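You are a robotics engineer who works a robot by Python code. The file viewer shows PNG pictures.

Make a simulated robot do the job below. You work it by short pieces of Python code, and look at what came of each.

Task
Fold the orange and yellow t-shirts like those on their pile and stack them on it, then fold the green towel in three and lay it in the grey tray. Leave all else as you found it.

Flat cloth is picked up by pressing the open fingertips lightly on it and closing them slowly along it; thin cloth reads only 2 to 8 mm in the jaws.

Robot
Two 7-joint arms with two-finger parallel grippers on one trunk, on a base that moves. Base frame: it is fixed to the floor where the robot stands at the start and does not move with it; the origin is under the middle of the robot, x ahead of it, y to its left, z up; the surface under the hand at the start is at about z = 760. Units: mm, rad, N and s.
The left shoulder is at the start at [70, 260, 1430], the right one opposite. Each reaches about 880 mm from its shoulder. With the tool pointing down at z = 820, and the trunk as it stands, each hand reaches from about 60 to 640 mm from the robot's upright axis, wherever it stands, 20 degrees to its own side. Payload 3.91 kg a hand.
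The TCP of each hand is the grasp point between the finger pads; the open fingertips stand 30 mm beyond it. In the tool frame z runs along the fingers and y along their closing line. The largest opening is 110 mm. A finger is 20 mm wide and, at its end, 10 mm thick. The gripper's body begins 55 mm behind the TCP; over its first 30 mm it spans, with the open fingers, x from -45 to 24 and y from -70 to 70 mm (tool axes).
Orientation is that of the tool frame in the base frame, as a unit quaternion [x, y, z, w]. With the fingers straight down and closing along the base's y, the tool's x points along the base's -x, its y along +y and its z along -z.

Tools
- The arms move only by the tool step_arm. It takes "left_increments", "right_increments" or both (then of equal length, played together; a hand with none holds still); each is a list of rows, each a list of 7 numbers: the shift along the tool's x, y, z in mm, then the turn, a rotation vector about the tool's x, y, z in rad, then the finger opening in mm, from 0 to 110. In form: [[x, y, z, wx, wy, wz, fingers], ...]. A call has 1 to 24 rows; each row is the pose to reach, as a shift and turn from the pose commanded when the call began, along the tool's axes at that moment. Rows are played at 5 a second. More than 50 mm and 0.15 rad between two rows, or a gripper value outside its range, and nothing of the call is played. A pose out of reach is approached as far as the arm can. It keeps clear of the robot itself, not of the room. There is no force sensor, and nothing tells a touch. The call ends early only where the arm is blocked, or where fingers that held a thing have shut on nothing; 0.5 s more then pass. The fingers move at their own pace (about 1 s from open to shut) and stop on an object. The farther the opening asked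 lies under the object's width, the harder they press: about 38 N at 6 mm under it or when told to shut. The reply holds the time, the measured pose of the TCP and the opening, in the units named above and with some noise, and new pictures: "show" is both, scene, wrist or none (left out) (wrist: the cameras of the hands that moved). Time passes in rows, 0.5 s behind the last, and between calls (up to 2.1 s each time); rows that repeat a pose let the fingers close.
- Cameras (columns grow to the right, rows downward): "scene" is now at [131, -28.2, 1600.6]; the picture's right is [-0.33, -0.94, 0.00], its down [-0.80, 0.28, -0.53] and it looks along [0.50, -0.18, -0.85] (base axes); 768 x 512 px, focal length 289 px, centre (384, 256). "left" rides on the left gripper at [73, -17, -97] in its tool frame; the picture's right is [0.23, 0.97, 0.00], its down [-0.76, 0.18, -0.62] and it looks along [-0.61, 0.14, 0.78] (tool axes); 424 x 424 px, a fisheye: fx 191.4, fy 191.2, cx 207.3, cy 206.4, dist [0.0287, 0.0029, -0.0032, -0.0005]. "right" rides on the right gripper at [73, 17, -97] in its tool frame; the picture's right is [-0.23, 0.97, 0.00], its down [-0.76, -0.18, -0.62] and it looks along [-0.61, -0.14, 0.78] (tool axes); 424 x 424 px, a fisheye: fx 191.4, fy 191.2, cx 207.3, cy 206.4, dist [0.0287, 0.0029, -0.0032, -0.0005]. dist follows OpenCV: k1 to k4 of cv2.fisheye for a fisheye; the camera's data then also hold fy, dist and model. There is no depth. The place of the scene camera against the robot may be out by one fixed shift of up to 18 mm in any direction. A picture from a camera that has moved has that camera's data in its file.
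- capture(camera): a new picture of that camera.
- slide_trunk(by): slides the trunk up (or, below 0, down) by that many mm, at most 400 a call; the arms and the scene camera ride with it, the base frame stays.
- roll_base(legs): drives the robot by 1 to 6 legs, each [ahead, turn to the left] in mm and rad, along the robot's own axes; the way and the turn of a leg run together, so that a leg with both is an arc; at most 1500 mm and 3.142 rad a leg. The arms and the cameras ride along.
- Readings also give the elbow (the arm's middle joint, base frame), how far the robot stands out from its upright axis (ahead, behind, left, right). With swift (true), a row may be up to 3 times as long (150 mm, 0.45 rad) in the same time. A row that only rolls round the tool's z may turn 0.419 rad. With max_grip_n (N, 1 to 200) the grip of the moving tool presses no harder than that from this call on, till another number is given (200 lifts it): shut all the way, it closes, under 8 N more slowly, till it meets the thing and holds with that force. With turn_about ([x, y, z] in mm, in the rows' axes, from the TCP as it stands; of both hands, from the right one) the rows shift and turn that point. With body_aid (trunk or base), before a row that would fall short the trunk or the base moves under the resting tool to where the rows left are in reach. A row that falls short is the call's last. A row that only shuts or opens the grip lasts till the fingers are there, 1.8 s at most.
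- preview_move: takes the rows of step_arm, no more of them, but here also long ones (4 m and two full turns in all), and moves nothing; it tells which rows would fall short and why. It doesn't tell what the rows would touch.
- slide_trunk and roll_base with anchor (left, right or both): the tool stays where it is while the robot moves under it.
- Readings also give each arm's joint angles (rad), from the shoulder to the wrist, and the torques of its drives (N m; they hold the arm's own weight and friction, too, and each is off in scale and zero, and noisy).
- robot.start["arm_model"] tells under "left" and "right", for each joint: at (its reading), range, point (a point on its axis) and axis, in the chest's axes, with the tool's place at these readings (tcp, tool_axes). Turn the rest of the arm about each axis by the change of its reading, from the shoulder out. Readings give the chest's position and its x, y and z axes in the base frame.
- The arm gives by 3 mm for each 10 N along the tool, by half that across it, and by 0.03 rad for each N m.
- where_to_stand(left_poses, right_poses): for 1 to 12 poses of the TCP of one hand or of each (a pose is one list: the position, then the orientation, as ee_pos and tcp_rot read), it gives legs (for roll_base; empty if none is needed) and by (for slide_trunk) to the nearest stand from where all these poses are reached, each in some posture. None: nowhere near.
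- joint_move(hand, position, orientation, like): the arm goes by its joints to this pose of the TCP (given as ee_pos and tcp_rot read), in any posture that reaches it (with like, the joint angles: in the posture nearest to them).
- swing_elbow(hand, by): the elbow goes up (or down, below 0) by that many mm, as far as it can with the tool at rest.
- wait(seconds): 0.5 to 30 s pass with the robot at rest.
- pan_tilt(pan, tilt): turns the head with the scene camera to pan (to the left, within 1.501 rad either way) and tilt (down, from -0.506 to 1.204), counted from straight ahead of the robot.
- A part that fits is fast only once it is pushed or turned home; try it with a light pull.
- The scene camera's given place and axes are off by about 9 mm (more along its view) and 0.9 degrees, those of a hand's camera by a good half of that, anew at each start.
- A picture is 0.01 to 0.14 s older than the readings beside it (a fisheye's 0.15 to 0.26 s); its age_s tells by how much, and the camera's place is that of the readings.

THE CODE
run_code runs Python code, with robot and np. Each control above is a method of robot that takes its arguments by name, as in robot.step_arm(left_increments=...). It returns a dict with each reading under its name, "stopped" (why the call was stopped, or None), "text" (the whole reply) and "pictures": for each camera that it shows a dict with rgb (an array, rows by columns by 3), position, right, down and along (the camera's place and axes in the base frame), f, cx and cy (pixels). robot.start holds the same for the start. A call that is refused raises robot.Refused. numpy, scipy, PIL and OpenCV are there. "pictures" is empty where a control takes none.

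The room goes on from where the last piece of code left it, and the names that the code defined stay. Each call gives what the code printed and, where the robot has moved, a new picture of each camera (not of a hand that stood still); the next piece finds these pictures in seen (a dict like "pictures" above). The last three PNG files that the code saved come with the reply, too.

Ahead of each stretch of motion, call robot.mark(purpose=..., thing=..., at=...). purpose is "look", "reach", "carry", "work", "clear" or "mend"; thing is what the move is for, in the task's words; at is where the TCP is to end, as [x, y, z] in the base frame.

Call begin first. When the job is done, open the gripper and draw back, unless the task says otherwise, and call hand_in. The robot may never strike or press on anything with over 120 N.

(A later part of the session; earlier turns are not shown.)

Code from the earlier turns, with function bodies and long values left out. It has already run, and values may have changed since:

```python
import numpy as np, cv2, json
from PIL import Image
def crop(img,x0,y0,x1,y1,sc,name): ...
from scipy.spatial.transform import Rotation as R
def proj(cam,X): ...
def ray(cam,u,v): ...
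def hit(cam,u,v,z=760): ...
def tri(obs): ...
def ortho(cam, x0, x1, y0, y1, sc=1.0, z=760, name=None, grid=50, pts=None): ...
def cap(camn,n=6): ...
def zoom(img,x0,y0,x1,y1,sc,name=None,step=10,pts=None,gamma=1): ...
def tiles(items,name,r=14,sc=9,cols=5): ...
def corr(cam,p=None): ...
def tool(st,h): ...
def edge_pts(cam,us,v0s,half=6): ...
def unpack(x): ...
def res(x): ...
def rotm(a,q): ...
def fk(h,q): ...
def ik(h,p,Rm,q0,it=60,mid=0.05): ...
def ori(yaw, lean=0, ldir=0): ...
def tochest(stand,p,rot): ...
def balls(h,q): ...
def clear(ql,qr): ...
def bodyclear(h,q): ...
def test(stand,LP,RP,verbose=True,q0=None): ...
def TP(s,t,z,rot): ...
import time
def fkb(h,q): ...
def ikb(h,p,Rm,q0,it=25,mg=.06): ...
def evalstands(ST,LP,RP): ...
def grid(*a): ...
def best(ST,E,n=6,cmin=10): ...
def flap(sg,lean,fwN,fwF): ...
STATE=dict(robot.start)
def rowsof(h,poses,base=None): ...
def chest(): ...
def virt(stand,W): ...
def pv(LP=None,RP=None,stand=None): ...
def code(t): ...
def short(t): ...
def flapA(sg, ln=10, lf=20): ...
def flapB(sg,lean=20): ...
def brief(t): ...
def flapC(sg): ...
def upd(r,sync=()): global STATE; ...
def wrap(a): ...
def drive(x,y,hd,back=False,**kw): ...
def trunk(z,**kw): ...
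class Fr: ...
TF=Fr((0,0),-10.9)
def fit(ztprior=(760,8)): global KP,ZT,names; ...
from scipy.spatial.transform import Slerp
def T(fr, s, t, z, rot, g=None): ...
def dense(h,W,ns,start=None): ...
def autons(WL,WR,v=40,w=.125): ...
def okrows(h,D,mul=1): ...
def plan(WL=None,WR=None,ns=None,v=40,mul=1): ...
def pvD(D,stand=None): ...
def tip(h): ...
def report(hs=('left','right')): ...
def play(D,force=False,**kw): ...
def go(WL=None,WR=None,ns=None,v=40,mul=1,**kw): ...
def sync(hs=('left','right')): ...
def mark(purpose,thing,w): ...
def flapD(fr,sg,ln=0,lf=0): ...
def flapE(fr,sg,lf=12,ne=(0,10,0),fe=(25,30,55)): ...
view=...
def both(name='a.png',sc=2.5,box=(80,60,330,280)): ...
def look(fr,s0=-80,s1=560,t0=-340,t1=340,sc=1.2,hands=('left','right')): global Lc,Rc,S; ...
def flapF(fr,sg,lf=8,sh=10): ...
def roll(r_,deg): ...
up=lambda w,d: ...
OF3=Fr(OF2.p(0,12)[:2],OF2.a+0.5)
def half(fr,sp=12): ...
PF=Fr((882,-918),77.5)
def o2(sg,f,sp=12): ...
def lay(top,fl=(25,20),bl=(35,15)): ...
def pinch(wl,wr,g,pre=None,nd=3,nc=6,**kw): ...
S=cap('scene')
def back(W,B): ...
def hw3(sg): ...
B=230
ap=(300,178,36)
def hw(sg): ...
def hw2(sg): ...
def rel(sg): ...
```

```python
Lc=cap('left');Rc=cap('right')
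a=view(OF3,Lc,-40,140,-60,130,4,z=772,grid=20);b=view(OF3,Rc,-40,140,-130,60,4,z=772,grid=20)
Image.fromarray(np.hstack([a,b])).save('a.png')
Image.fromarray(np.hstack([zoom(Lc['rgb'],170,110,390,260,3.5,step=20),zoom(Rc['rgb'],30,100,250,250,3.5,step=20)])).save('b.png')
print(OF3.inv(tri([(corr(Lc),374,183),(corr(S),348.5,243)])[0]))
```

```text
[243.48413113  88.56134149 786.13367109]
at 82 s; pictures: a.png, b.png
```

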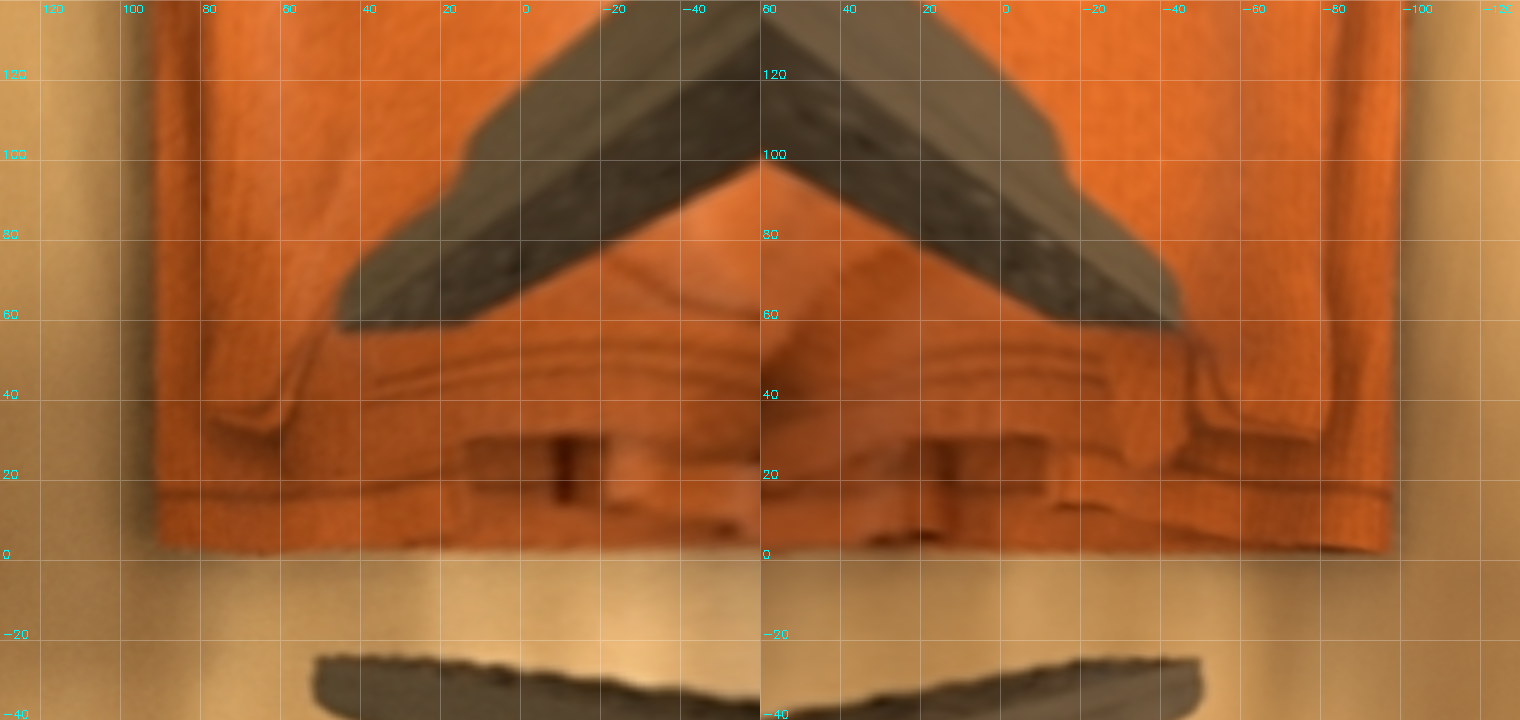

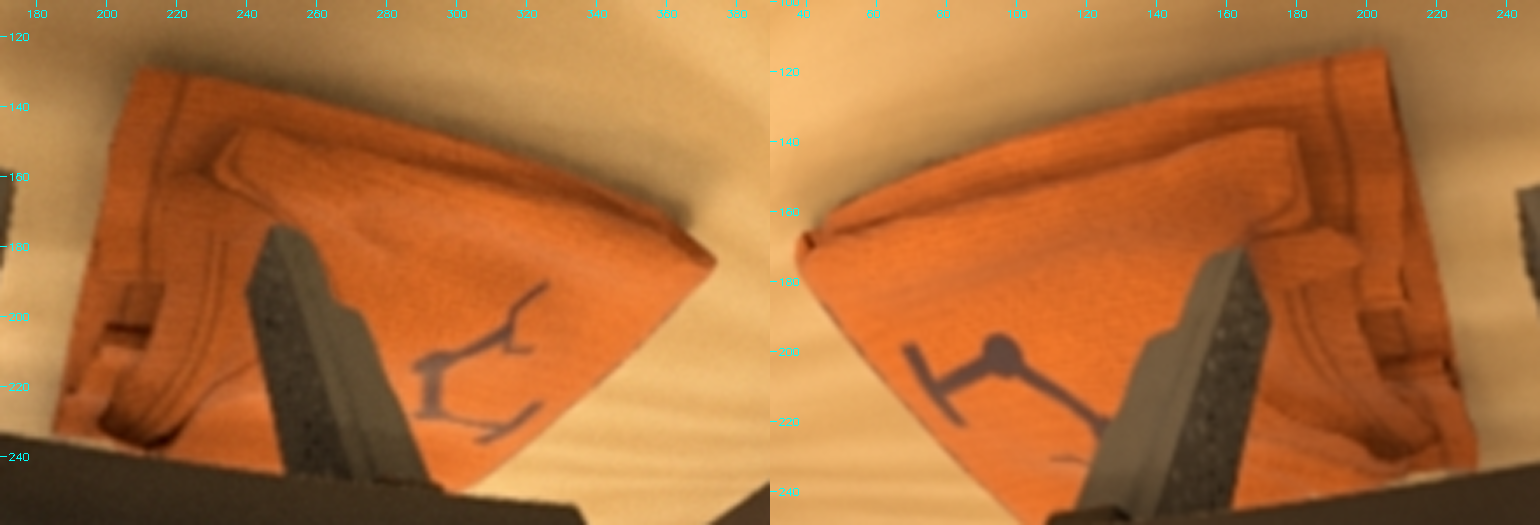

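```python
wl=T(OF3,40,68,2.5,roll(o2(1,0,8),-4));wr=T(OF3,40,-70,2.5,roll(o2(-1,0,8),4))
print(OF3.R.inv().apply(wl[1].apply([0,1,0])),OF3.R.inv().apply(wr[1].apply([0,1,0])))
mark('reach','orange t-shirt',wl)
pinch(wl,wr,46,pre=[[(*up(wl,22),46)],[(*up(wr,22),46)]],nd=3,nc=7,v=20);both('c.png');
```

```text
[0.99756405 0.00970822 0.06907761] [-0.99756405  0.00970822 -0.06907761]
rows 15
left tip [ 473.4 -272.7  768. ] err [0.6 1.  5.5] rot [-0.003 -0.007  0.001] gap 8.3 q [0.019, -0.11, -0.339, 1.602, -0.258, -1.534, -0.942] tq [4.47, -3.09, -1.06, 3.82]
right tip [ 460.5 -410.3  767.6] err [1.8 0.5 5.1] rot [ 0.001 -0.007 -0.004] gap 7.4 q [0.002, -0.122, -0.264, 1.625, -0.136, -1.552, -1.196] tq [5.53, -2.96, -1.14, 2.96]
clock 91.3 chest [  60.8 -274.7   -7.4 1361.4]
at 92 s; pictures: scene, right, left, c.png
```

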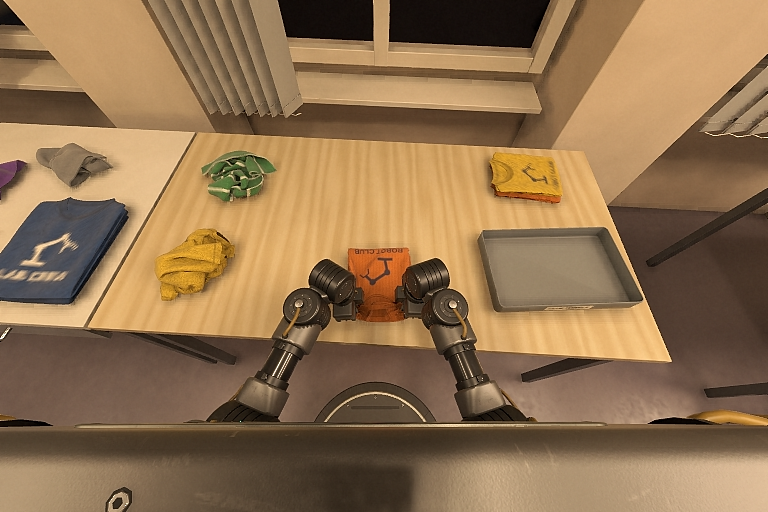

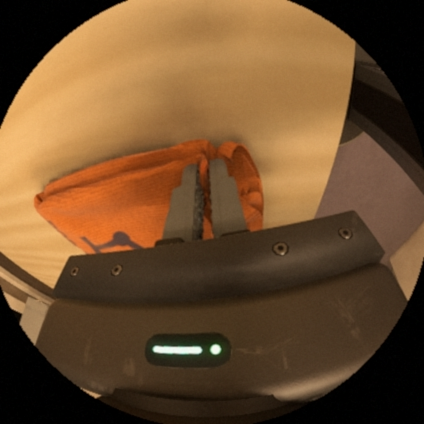

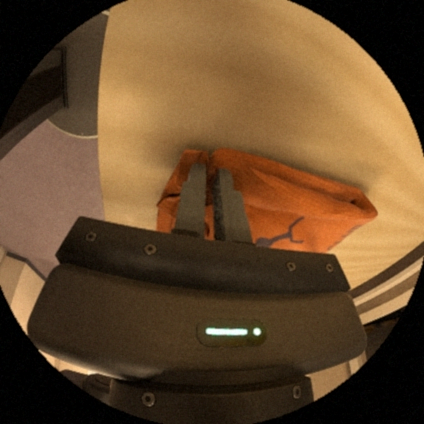

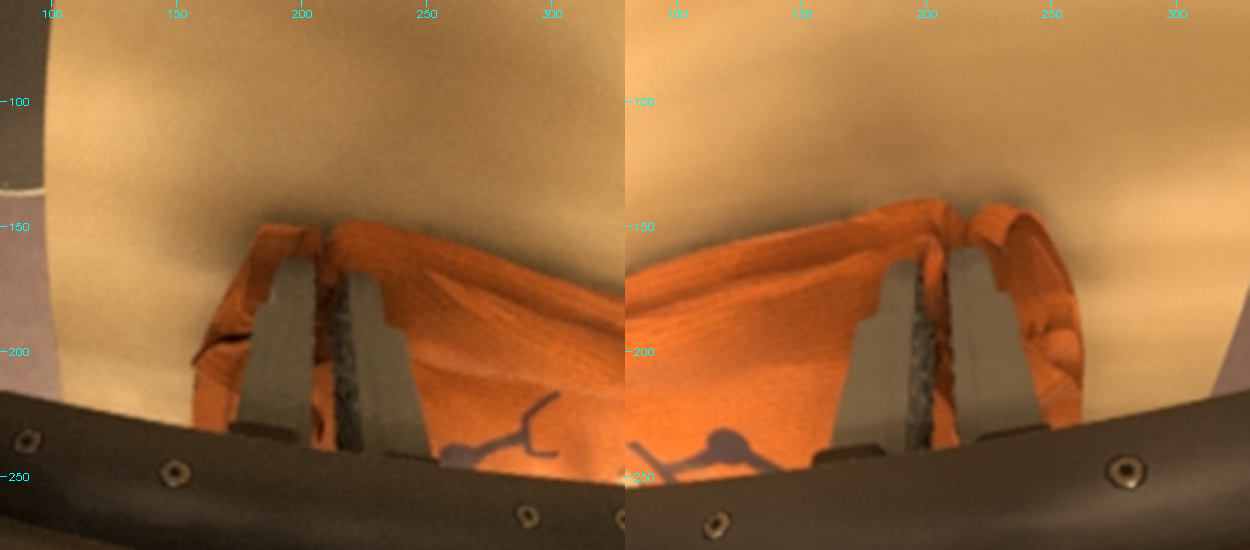

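```python
c_=chest();RF=Fr(c_[:2],c_[2])
for a,b in (((80,43),(336,112)),((81,100),(337,56))):
    X,e=tri([(corr(Lc),*a),(corr(Rc),*b)]);print(RF.inv(X).round(),e)
def lay(top,fl=(25,15),bl=(30,15),s1=66,hw_=69):
    out=[]
    for t,yaw,f in ((-hw_,90,fl[0]),(hw_,-90,fl[1])):
        W=[]
        for s_,z,k in ((-120,250,0),(-116,192,0),(-52,158,.33),(15,98,.66),(s1,16,1),(s1+25,20,1),(s1+30,70,1)):
            b=bl[0]+(bl[1]-bl[0])*k
            W.append(T(PF,s_,t,top+z,R.from_euler('y',b,degrees=True)*ori(yaw,f,-90)))
        out.append(W)
    return out
# lift and turn, given in the frame of the present stand
def liftturn(Wl,Wr):
    pl,pr=Wl[0]+30*Wl[1].apply([0,0,1]),Wr[0]+30*Wr[1].apply([0,0,1])
    A=[[T(OF3,120,sg*69-1,125,o2(sg,8,8)),T(OF3,200,sg*69-1,245,o2(sg,15,10))] for sg in (1,-1)]
    m0=(A[0][1][0]+A[1][1][0])/2;m1=(Wl[0]+Wr[0])/2
    d0=A[0][1][0]-A[1][1][0];d1=Wl[0]-Wr[0];an=wrap(np.degrees(np.arctan2(d1[1],d1[0])-np.arctan2(d0[1],d0[0])))
    for i,W in enumerate((Wl,Wr)):
        for k in (.33,.66):
            Rk=R.from_euler('z',an*k,degrees=True);Rb=R.from_euler('z',an*(k-1),degrees=True)
            p=m0+(m1-m0)*k+(1-k)*Rk.apply(A[i][1][0]-m0)+k*Rb.apply(W[0]-m1)+[0,0,15]
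            A[i].append((p,Slerp([0,1],R.concatenate([Rk*A[i][1][1],Rb*W[1]]))(k)))
        A[i].append(W)
    return A
t0=time.time();out=[]
for fl,bl in (((25,15),(30,15)),((30,20),(25,5))):
  L_,R_=lay(35,fl,bl)
  for u,v,hd,z in grid([405],[-620,-560,-500],[-5,-13,-21,-29],[1361,1410]):
    p=TF.p(u,v);sd=(p[0],p[1],TF.a+hd,z);a,b=virt(sd,L_),virt(sd,R_);A=liftturn(a[0],b[0])
    out.append((short(pv(A[0]+a[1:],A[1]+b[1:])['text']),*fl,*bl,u,v,hd,z))
out.sort();print(np.array(out[:12]).round(),time.time()-t0)
```

```text
[-48. 108. 272.] [np.float64(9.6), np.float64(9.6)]
[ -42. -104.  267.] [np.float64(0.5), np.float64(0.5)]
[[   0.   30.   20.   25.    5.  405. -560.  -13. 1361.]
 [   0.   30.   20.   25.    5.  405. -500.  -21. 1361.]
 [  11.   25.   15.   30.   15.  405. -500.  -21. 1361.]
 [  14.   25.   15.   30.   15.  405. -620.  -21. 1410.]
 [  15.   25.   15.   30.   15.  405. -560.  -21. 1361.]
 [  18.   30.   20.   25.    5.  405. -620.  -13. 1410.]
 [  24.   30.   20.   25.    5.  405. -560.  -21. 1361.]
 [  24.   30.   20.   25.    5.  405. -500.  -21. 1410.]
 [  32.   30.   20.   25.    5.  405. -500.   -5. 1410.]
 [  34.   25.   15.   30.   15.  405. -560.  -29. 1361.]
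 [  38.   30.   20.   25.    5.  405. -500.  -29. 1361.]
 [  39.   25.   15.   30.   15.  405. -620.  -13. 1361.]] 23.356602430343628
at 92 s; pictures: scene
```

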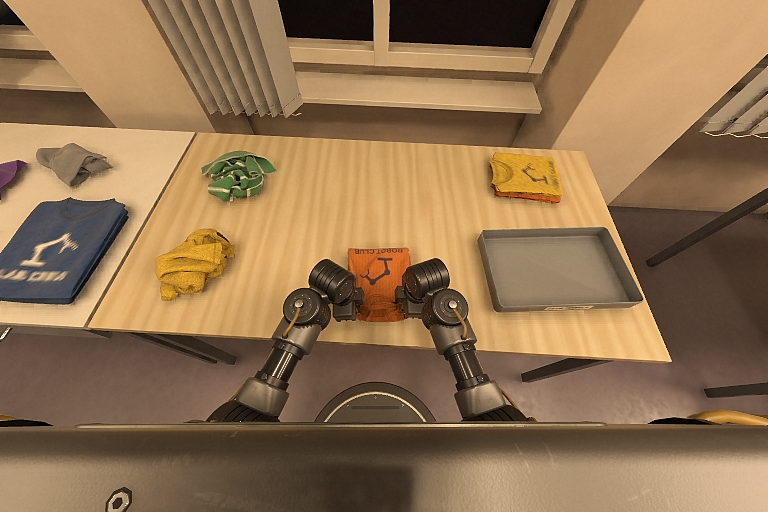

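```python
for fl,bl in (((30,20),(25,5)),((35,22),(25,8)),((33,25),(30,12))):
  L_,R_=lay(35,fl,bl);print(fl,bl)
  for v in (-600,-570,-540):
    row=[]
    for hd in (-10,-13,-16,-19):
      p=TF.p(398,v);sd=(p[0],p[1],TF.a+hd,1361);a,b=virt(sd,L_),virt(sd,R_);A=liftturn(a[0],b[0])
      row.append(round(short(pv(A[0]+a[1:],A[1]+b[1:])['text'])))
    print('  ',v,row)
```

```text
(30, 20) (25, 5)
   -600 [58, 25, 24, 36]
   -570 [114, 63, 0, 23]
   -540 [186, 111, 0, 0]
(35, 22) (25, 8)
   -600 [0, 117, 60, 55]
   -570 [32, 0, 0, 55]
   -540 [166, 54, 0, 50]
(33, 25) (30, 12)
   -600 [0, 12, 19, 80]
   -570 [18, 0, 5, 0]
   -540 [118, 0, 0, 0]
at 92 s; pictures: scene
```

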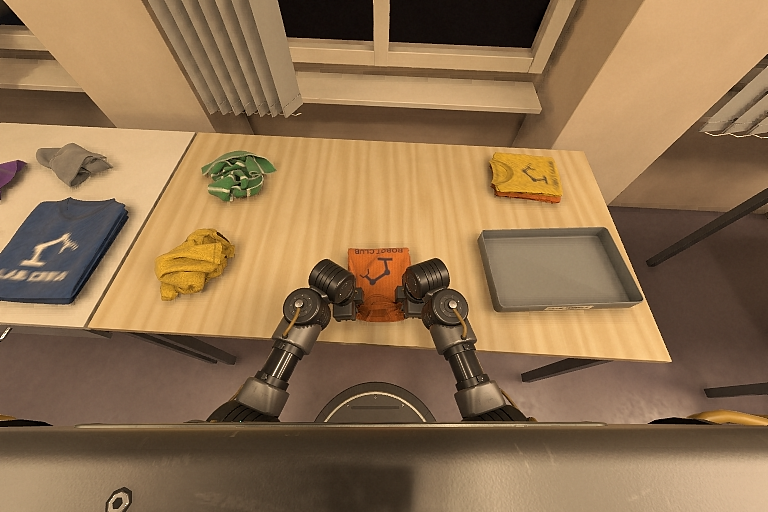

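```python
L_,R_=lay(35,(33,25),(30,12));p=TF.p(398,-550);SDP=(p[0],p[1],TF.a-15,1361)
A=liftturn(virt(SDP,L_)[0],virt(SDP,R_)[0])
mark('carry','orange t-shirt',L_[4])
go(A[0][:2],A[1][:2],ns=[6,5]);look(OF3,-100,440,-220,220,1.3)
```

```text
rows 11
left tip [ 632.2 -289.9 1005.1] err [ 0.6 -0.1  0.2] rot [ 0.001  0.003 -0.002] gap 6.5 q [0.476, -0.176, -0.353, 1.745, 0.187, -1.951, -1.339] tq [16.6, -5.25, -0.37, 8.22]
right tip [ 618.8 -425.7 1004.6] err [ 1.1  1.5 -0.4] rot [-0.003 -0.002  0.004] gap 5.5 q [0.471, -0.176, -0.284, 1.756, 0.175, -1.957, -1.449] tq [17.24, -3.76, -0.36, 6.57]
clock 95.0 chest [  63.2 -275.    -7.4 1360.9]
at 96 s; pictures: scene, right, left, a.png, b.png
```

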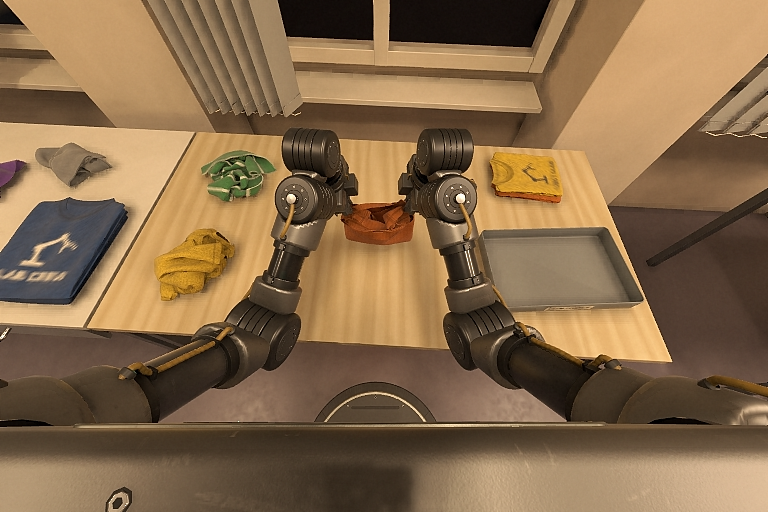

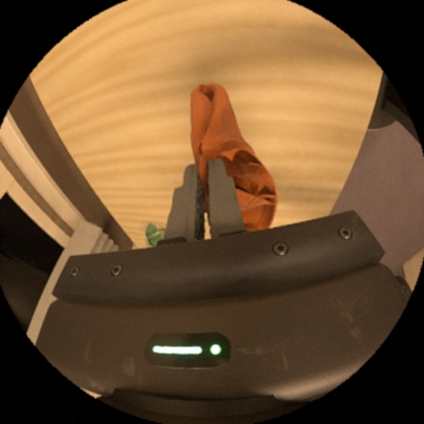

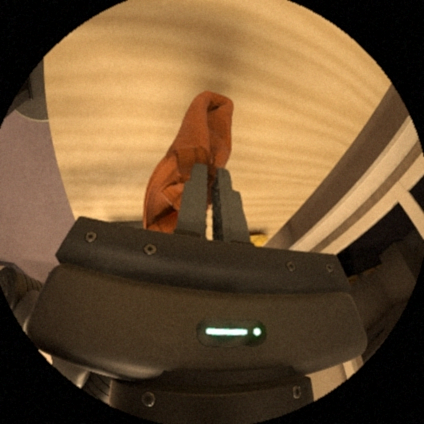

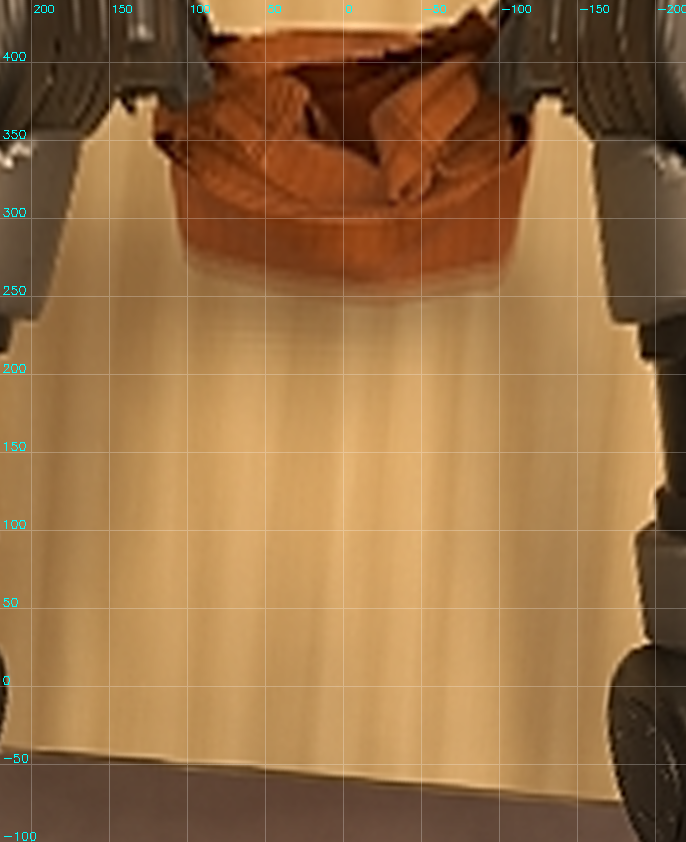

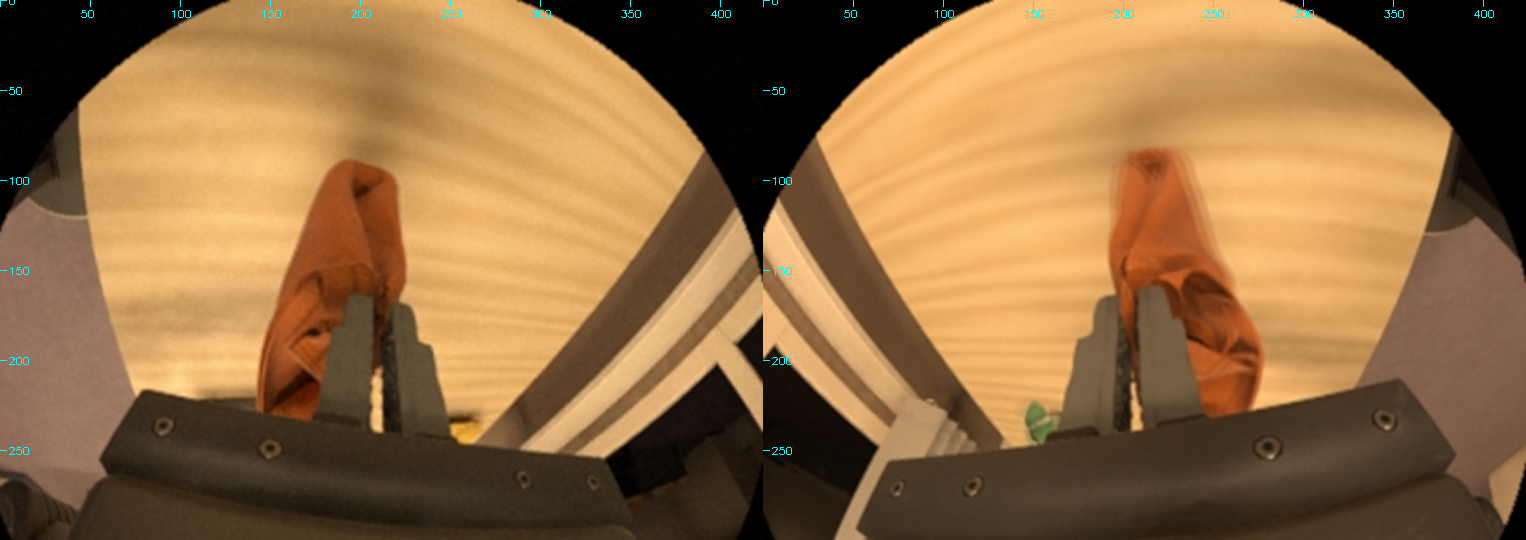

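```python
def arcdrive(x,y,hd,last=150,**kw):
    # turn, straight, turn, and a last straight run of 'last' mm along hd
    c=chest();e=np.array([x,y])-last*np.array([np.cos(np.radians(hd)),np.sin(np.radians(hd))]);d=e-c[:2];a=np.degrees(np.arctan2(d[1],d[0]))
    rr=70;th=np.radians(wrap(hd-a));cut=rr*np.tan(abs(th)/2)
    legs=[[0,np.radians(wrap(a-c[2]))],[np.linalg.norm(d)-cut,0],[rr*abs(th),th],[last-cut,0]]
    legs=[[float(a),float(b)] for a,b in legs if abs(a)>1 or abs(b)>.01]
    r=upd(robot.roll_base(legs=legs,**kw),('left','right'));print(np.round(legs,2).tolist(),'->',chest().round(1),'TF',TF.inv(chest()[:2]).round(),round(chest()[2]-TF.a,1));return r
if go(A[0][2:],A[1][2:],ns=[5,5,5]):
    arcdrive(SDP[0],SDP[1],SDP[2],170);report();look(PF,-250,250,-250,250,1.5)
```

```text
NOT PLAYED: right hand would fall short: row 8, 9, 10, 11, 12, 13, 14, 15 (row 8: the arm would meet the robot's body; short by 6.0 mm and 0.105 rad; another posture of the arm reaches the last pose; with body_aid the robot looks for a place from which the rows are in reach)
at 98 s; pictures: scene
```

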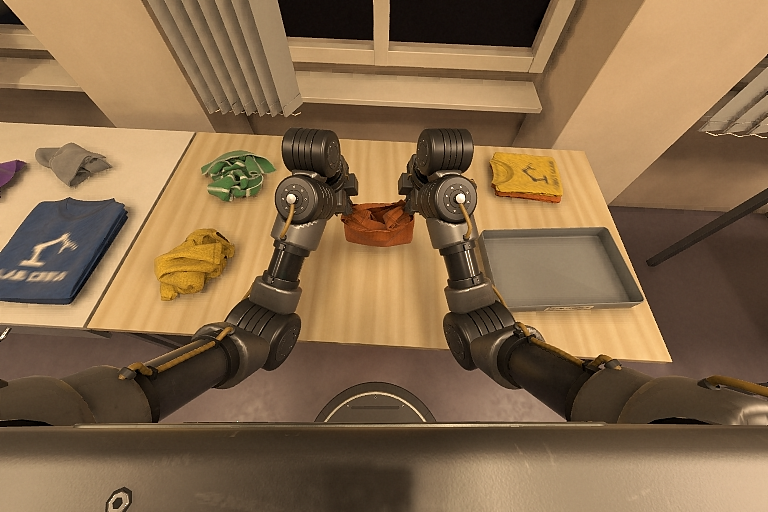

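```python
print(RF.inv(A[1][-1][0]),RF.R.inv().apply(A[1][-1][1].apply([0,0,1])),RF.inv(A[0][-1][0]))
def lay2(top,far,near,s1=66,hw_=69,z0=245):
    # far/near: (forward lean start,end, side lean start,end)
    out=[]
    for t,yaw,P_ in ((-hw_,90,far),(hw_,-90,near)):
        W=[]
        for s_,z,k in ((-120,z0,0),(-116,195,0),(-52,160,.33),(15,98,.66),(s1,16,1),(s1+25,20,1),(s1+30,70,1)):
            W.append(T(PF,s_,t,top+z,R.from_euler('y',P_[2]+(P_[3]-P_[2])*k,degrees=True)*ori(yaw,P_[0]+(P_[1]-P_[0])*k,-90)))
        out.append(W)
    return out
out=[]
for far in ((33,33,30,12),(38,33,30,15)):
  for near in ((25,25,30,12),(32,25,15,12),(35,25,25,10),(40,25,10,5),(30,25,0,5)):
    L_,R_=lay2(35,far,near);a,b=virt(SDP,L_),virt(SDP,R_);A=liftturn(a[0],b[0])
    print(far,near,brief(pvD(plan(A[0][2:],A[1][2:],ns=[5,5,5]))),'||',brief(pvD(plan(A[0][2:]+a[1:],A[1][2:]+b[1:]))))
```

```text
[ 612.80935245 -134.72306154 1068.94656702] [ 0.51613032 -0.34287628 -0.78488557] [ 743.72657945 -104.57713044 1067.18930052]
(33, 33, 30, 12) (25, 25, 30, 12) right row 8, 9, 10, 11, 12, 13, 14, 15 (row 8: the arm would meet the robot's body; short by 5.0 mm and 0.087 rad || right row 7, 8, 9, 10, 11, 12, 13, 14, 15, 16, 17, 18, 19, 20, 21, 22, 23, 24 (row 7: the arm would meet the robot's body; short by 9.0 mm and 0.157 rad
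(33, 33, 30, 12) (32, 25, 15, 12) right row 10, 11, 12, 13, 14, 15 (row 10: the arm would meet the robot's body; short by 7.0 mm and 0.122 rad || right row 8, 9, 10, 11, 12, 13, 14, 15, 16, 17, 18, 19, 20, 21, 22, 23, 24 (row 8: the arm would meet the robot's body; short by 7.0 mm and 0.14 rad
(33, 33, 30, 12) (35, 25, 25, 10) right row 10, 11, 12, 13, 14, 15 (row 10: the arm would meet the robot's body; short by 4.0 mm and 0.07 rad || right row 8, 9, 10, 11, 12, 13, 21 (row 8: the arm would meet the robot's body; short by 4.0 mm and 0.07 rad
(33, 33, 30, 12) (40, 25, 10, 5) every row is in reach || right row 20 (row 20: the arm would meet the robot's body; short by 34.0 mm and 0.035 rad
(33, 33, 30, 12) (30, 25, 0, 5) right row 9, 10, 11, 12, 13, 14, 15 (row 9: the arm would meet the robot's body; short by 4.0 mm and 0.07 rad || right row 8, 9, 10, 11, 12, 13, 14, 15, 16, 17, 18, 19, 20, 21, 22, 23, 24 (row 8: the arm would meet the robot's body; short by 9.0 mm and 0.157 rad
(38, 33, 30, 15) (25, 25, 30, 12) right row 8, 9, 10, 11, 12, 13, 14, 15 (row 8: the arm would meet the robot's body; short by 5.0 mm and 0.087 rad || right row 7, 8, 9, 10, 11, 12, 13, 14, 15, 16, 17, 18, 19, 20, 21, 22, 23, 24 (row 7: the arm would meet the robot's body; short by 8.0 mm and 0.157 rad
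(38, 33, 30, 15) (32, 25, 15, 12) right row 10, 11, 12, 13, 14, 15 (row 10: the arm would meet the robot's body; short by 7.0 mm and 0.122 rad || right row 8, 9, 10, 11, 12, 13, 14, 15, 16, 17, 18, 19, 20, 21, 22, 23, 24 (row 8: the arm would meet the robot's body; short by 8.0 mm and 0.14 rad
(38, 33, 30, 15) (35, 25, 25, 10) right row 10, 11, 12, 13, 14, 15 (row 10: the arm would meet the robot's body; short by 4.0 mm and 0.07 rad || right row 8, 9, 10, 11, 12, 13, 21 (row 8: the arm would meet the robot's body; short by 4.0 mm and 0.07 rad
(38, 33, 30, 15) (40, 25, 10, 5) every row is in reach || right row 20 (row 20: the arm would meet the robot's body; short by 34.0 mm and 0.035 rad
(38, 33, 30, 15) (30, 25, 0, 5) right row 9, 10, 11, 12, 13, 14, 15 (row 9: the arm would meet the robot's body; short by 4.0 mm and 0.07 rad || right row 8, 9, 10, 11, 12, 13, 14, 15, 16, 17, 18, 19, 20, 21, 22, 23, 24 (row 8: the arm would meet the robot's body; short by 9.0 mm and 0.157 rad
at 100 s; pictures: scene
```

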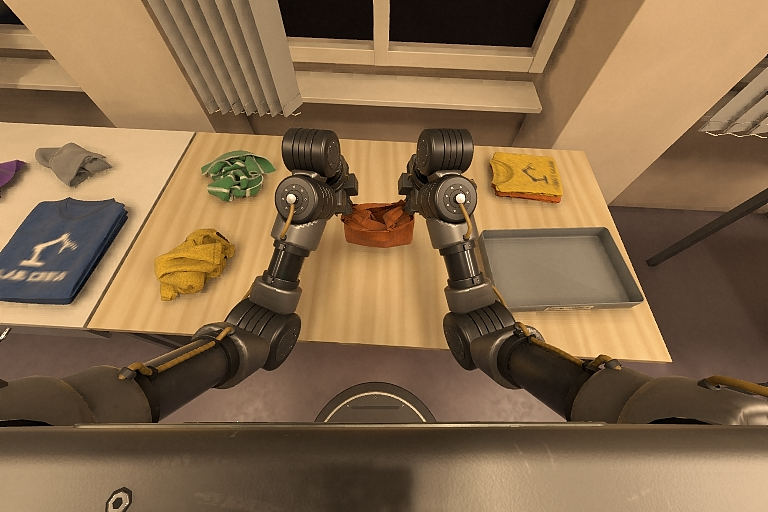

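```python
out=[]
for far in ((33,33,30,12),):
  for near in ((40,25,10,5),(40,30,10,5),(40,28,10,0),(42,32,15,10)):
    L_,R_=lay2(35,far,near)
    for v,hd in ((-550,-15),(-550,-18),(-520,-20),(-580,-15)):
        p=TF.p(398,v);sd=(p[0],p[1],TF.a+hd,1361)
        a,b=virt(sd,L_),virt(sd,R_);A=liftturn(a[0],b[0])
        print(near,v,hd,round(short(pvD(plan(A[0][2:],A[1][2:],ns=[5,5,5])))),brief(pvD(plan(A[0][2:]+a[1:],A[1][2:]+b[1:]))))
```

```text
(40, 25, 10, 5) -550 -15 0 right row 20 (row 20: the arm would meet the robot's body; short by 34.0 mm and 0.035 rad
(40, 25, 10, 5) -550 -18 0 right row 19 (row 19: the arm would meet the robot's body; short by 33.0 mm and 0.035 rad
(40, 25, 10, 5) -520 -20 0 right row 18 (row 18: the arm would meet the robot's body; short by 10.0 mm and 0.017 rad
(40, 25, 10, 5) -580 -15 0 right row 20 (row 20: the arm would meet the robot's body; short by 34.0 mm and 0.035 rad
(40, 30, 10, 5) -550 -15 0 right row 20 (row 20: the arm would meet the robot's body; short by 12.0 mm and 0.0 rad
(40, 30, 10, 5) -550 -18 0 right row 19 (row 19: the arm would meet the robot's body; short by 24.0 mm and 0.017 rad
(40, 30, 10, 5) -520 -20 0 right row 18 (row 18: the arm would meet the robot's body; short by 20.0 mm and 0.017 rad
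(40, 30, 10, 5) -580 -15 0 right row 20 (row 20: the arm would meet the robot's body; short by 22.0 mm and 0.017 rad
(40, 28, 10, 0) -550 -15 0 right row 19 (row 19: the arm would meet the robot's body; short by 19.0 mm and 0.017 rad
(40, 28, 10, 0) -550 -18 0 right row 18 (row 18: the arm would meet the robot's body; short by 16.0 mm and 0.017 rad
(40, 28, 10, 0) -520 -20 0 right row 17 (row 17: the arm would meet the robot's body; short by 17.0 mm and 0.017 rad
(40, 28, 10, 0) -580 -15 0 right row 19 (row 19: the arm would meet the robot's body; short by 12.0 mm and 0.017 rad
(42, 32, 15, 10) -550 -15 0 right row 21 (row 21: the arm would meet the robot's body; short by 9.0 mm and 0.0 rad
(42, 32, 15, 10) -550 -18 0 right row 20 (row 20: the arm would meet the robot's body; short by 23.0 mm and 0.017 rad
(42, 32, 15, 10) -520 -20 0 right row 19 (row 19: the arm would meet the robot's body; short by 10.0 mm and 0.0 rad
(42, 32, 15, 10) -580 -15 0 right row 21 (row 21: the arm would meet the robot's body; short by 12.0 mm and 0.017 rad
at 100 s; pictures: scene
```

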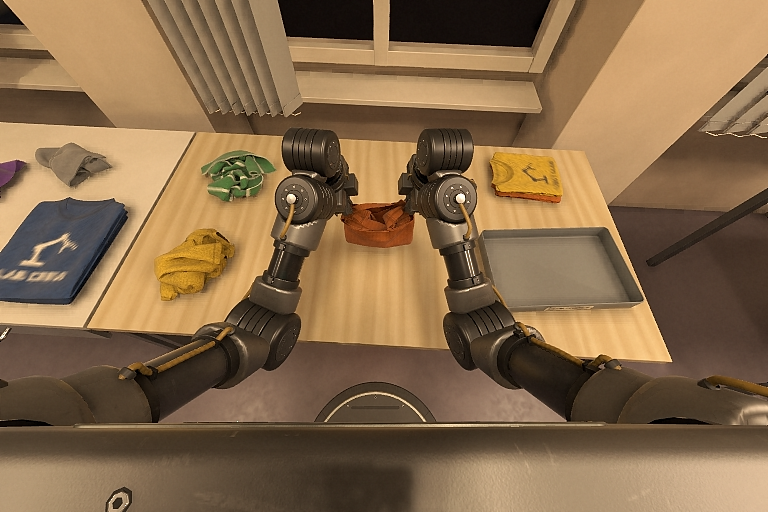

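```python
L_,R_=lay2(35,(33,33,30,12),(41,30,11,6));a,b=virt(SDP,L_),virt(SDP,R_);A=liftturn(a[0],b[0])
if go(A[0][2:],A[1][2:],ns=[5,5,5]):
    arcdrive(SDP[0],SDP[1],SDP[2],170);report();look(PF,-250,250,-250,250,1.5)
```

```text
rows 15
left tip [ 804.  -485.5 1040. ] err [-0.8 -0.1  0.1] rot [0.001 0.    0.001] gap 6.0 q [0.949, -0.305, -0.541, 0.808, -0.199, -1.002, -1.873] tq [23.15, -6.22, 1.76, 9.25]
right tip [ 668.  -498.4 1039.3] err [ 0.4  1.4 -0.7] rot [-0.002 -0.005 -0.001] gap 5.1 q [0.52, 0.187, -0.684, 1.883, 0.525, -1.592, -0.12] tq [16.97, -0.74, 3.83, 6.16]
clock 103.1 chest [  62.7 -274.5   -7.4 1361.7]
[[0.0, -1.18], [243.91, 0.0], [60.05, 0.86], [137.99, 0.0]] -> [ 291.  -614.7  -25.3 1361.5] TF [ 402. -549.    0.] -14.4
left tip [  931.9 -1042.3  1037.7] err [0. 0. 0.] rot [0. 0. 0.] gap 4.4 q [0.953, -0.305, -0.545, 0.801, -0.201, -1.0, -1.869] tq [24.23, -5.98, 2.7, 8.94]
right tip [  798.3 -1013.2  1037.8] err [0. 0. 0.] rot [0. 0. 0.] gap 4.9 q [0.517, 0.182, -0.674, 1.881, 0.522, -1.59, -0.129] tq [17.51, -1.47, 3.62, 6.1]
clock 111.5 chest [ 291.  -614.7  -25.3 1361.5]
at 112 s; pictures: scene, right, left, a.png, b.png
```

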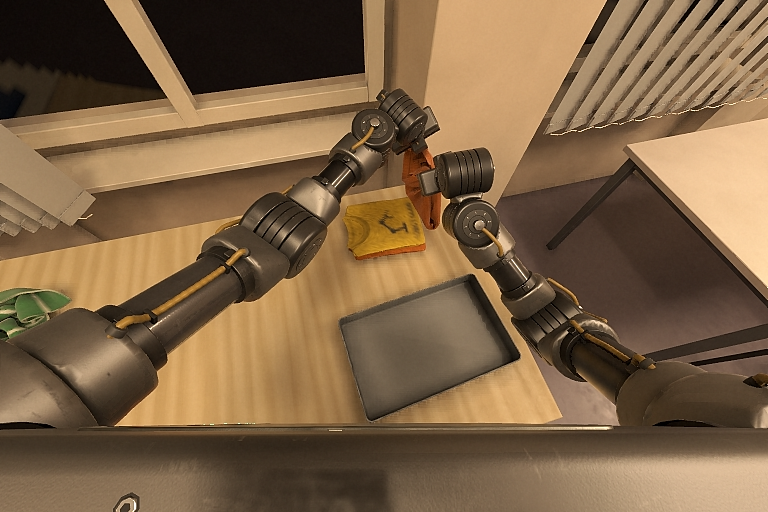

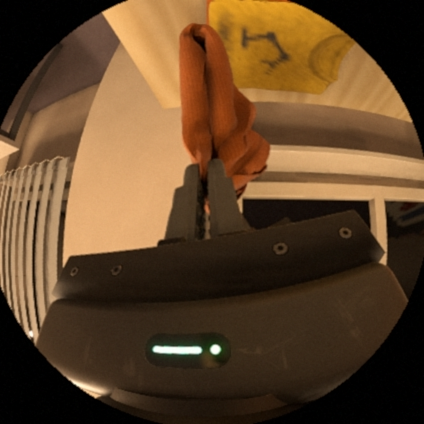

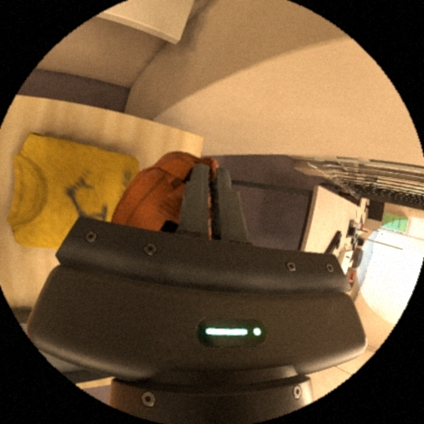

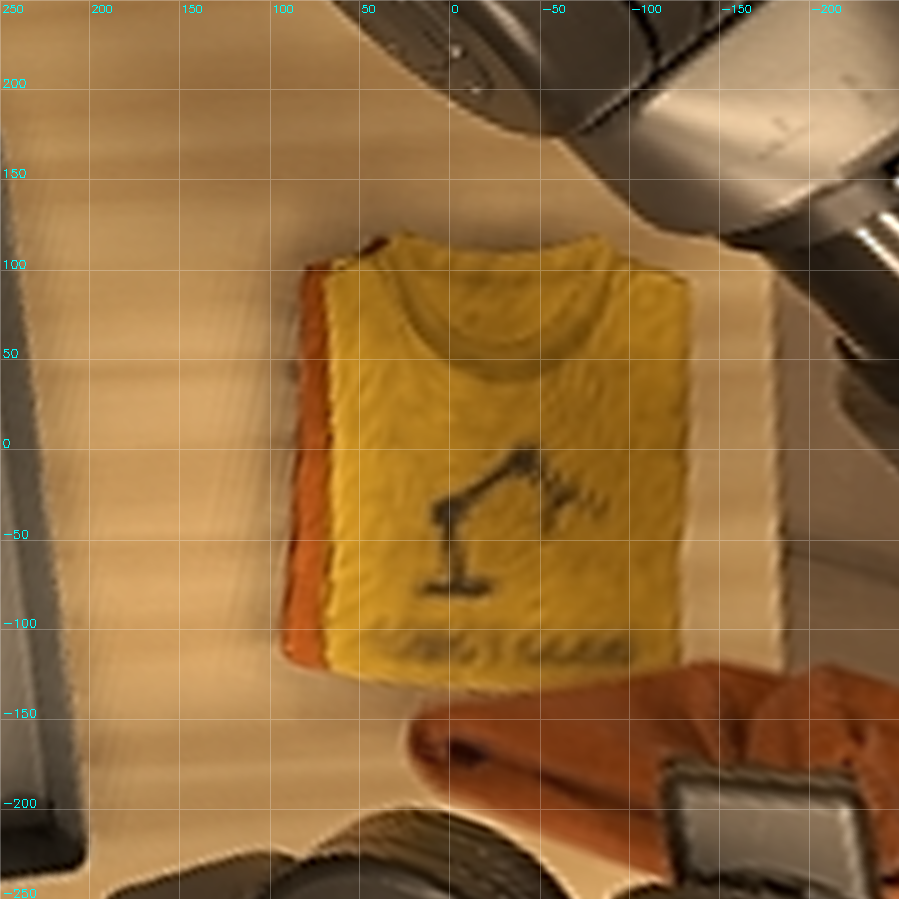

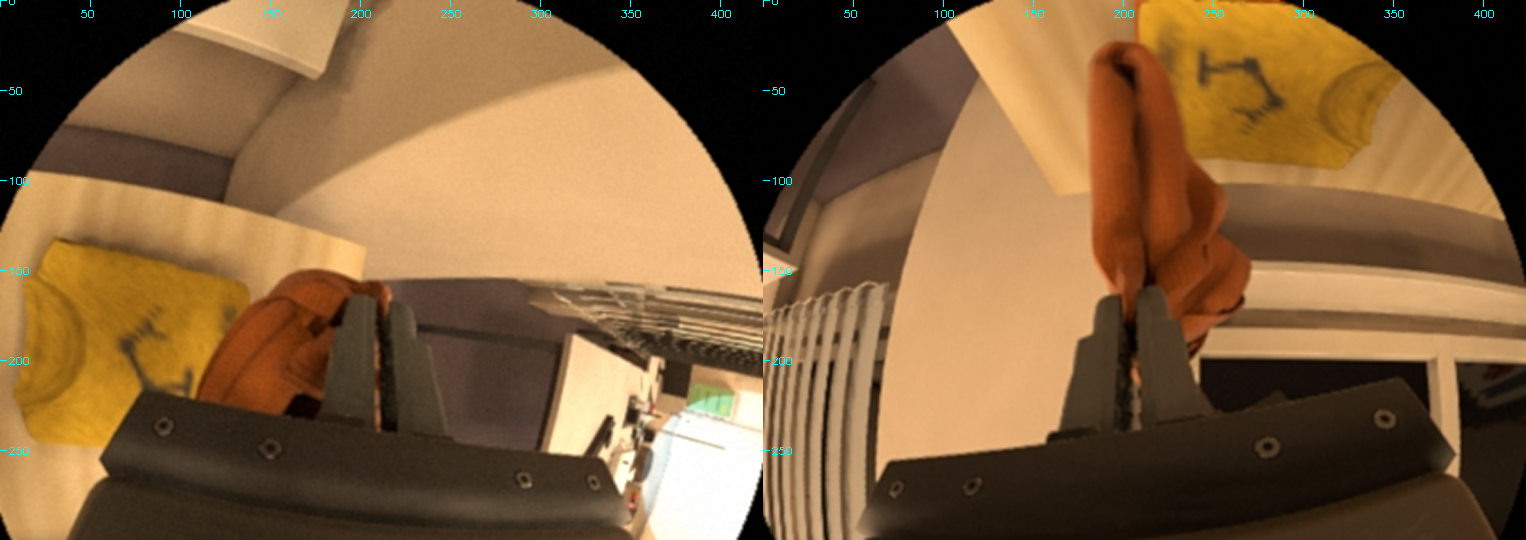

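```python
sw=proj(corr(S),PF.p(-7,-42,763));se=proj(corr(S),PF.p(-35,3,763))
for o in ([(corr(Lc),72,192),(corr(Rc),283,57)],[(corr(Lc),72,192),(corr(Rc),283,57),(corr(S),*sw)],[(corr(Lc),83,214),(corr(Rc),269,36),(corr(S),*se)]):
    X,e=tri(o);print(PF.inv(X).round(1),e)
Image.fromarray(np.hstack([view(PF,c,-170,170,-130,130,1.8,z=795) for c in (Lc,Rc,S)])).save('a.png')
for near in ((41,30,11,6),(41,35,11,8),(41,35,11,15)):
    L_,R_=lay2(35,(33,33,30,12),near);print(near,brief(pvD(plan(L_[1:5],R_[1:5],ns=[3,4,4,4]))),'||',brief(pvD(plan(L_[1:],R_[1:]))))
```

```text
[ -6.1 -19.4 800.2] [np.float64(1.4), np.float64(1.4)]
[ -4.2 -19.8 796.3] [np.float64(3.1), np.float64(1.7), np.float64(3.1)]
[-30.5  18.6 790.4] [np.float64(1.3), np.float64(2.1), np.float64(2.1)]
(41, 30, 11, 6) every row is in reach || every row is in reach
(41, 35, 11, 8) every row is in reach || every row is in reach
(41, 35, 11, 15) every row is in reach || every row is in reach
at 115 s; pictures: scene, a.png
```

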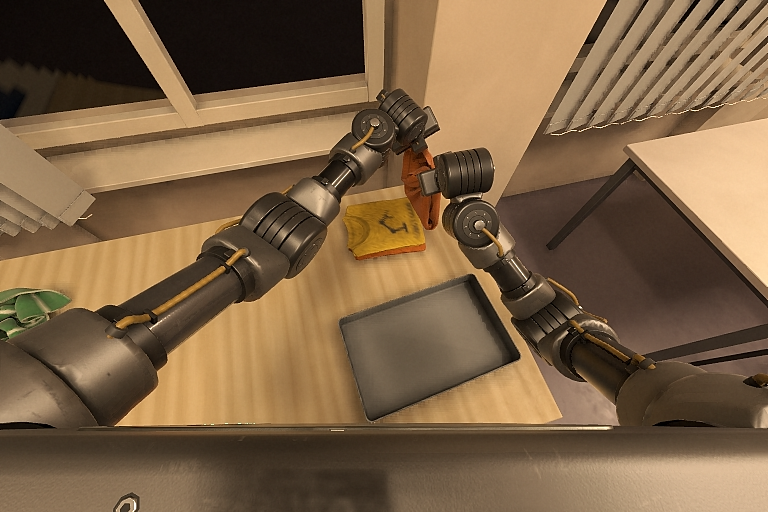

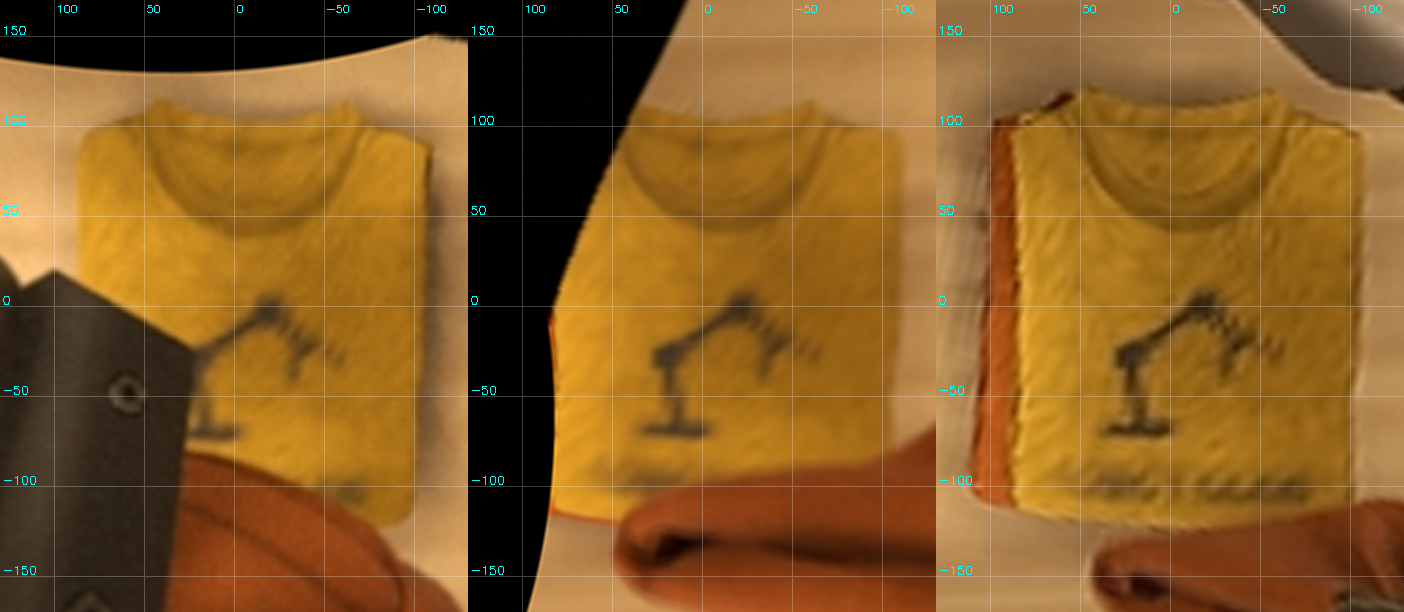

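```python
PF=Fr(PF.p(-3,-7)[:2],77.2)
L_,R_=lay2(35,(33,30,30,14),(41,30,11,10),s1=62)
go(L_[1:5],R_[1:5],ns=[3,4,4,5])
def lookp(z):
    global S,Lc,Rc
    S=cap('scene',2);Lc=cap('left',1);Rc=cap('right',1)
    view(PF,S,-190,190,-170,170,2.4,'a.png',z=z)
    Image.fromarray(np.hstack([zoom(c['rgb'],0,0,424,300,1.8,step=50) for c in (Lc,Rc)])).save('b.png')
lookp(810)
```

```text
rows 16
left tip [ 967.5 -880.3  819.8] err [-1.9 -2.7  8.6] rot [-0.014 -0.007 -0.001] gap 4.5 q [0.789, -0.093, -0.712, 0.597, -0.199, -0.737, -1.967] tq [14.63, 1.71, 1.68, 1.77]
right tip [ 832.6 -846.3  813.4] err [-2.2  0.5  2.3] rot [-0.002 -0.006 -0.   ] gap 5.2 q [0.471, -0.164, -0.927, 1.079, 0.473, -1.15, 0.222] tq [14.75, -7.42, 1.66, 6.73]
clock 118.4 chest [ 287.  -613.4  -25.3 1361.8]
at 118 s; pictures: scene, right, left, a.png, b.png
```

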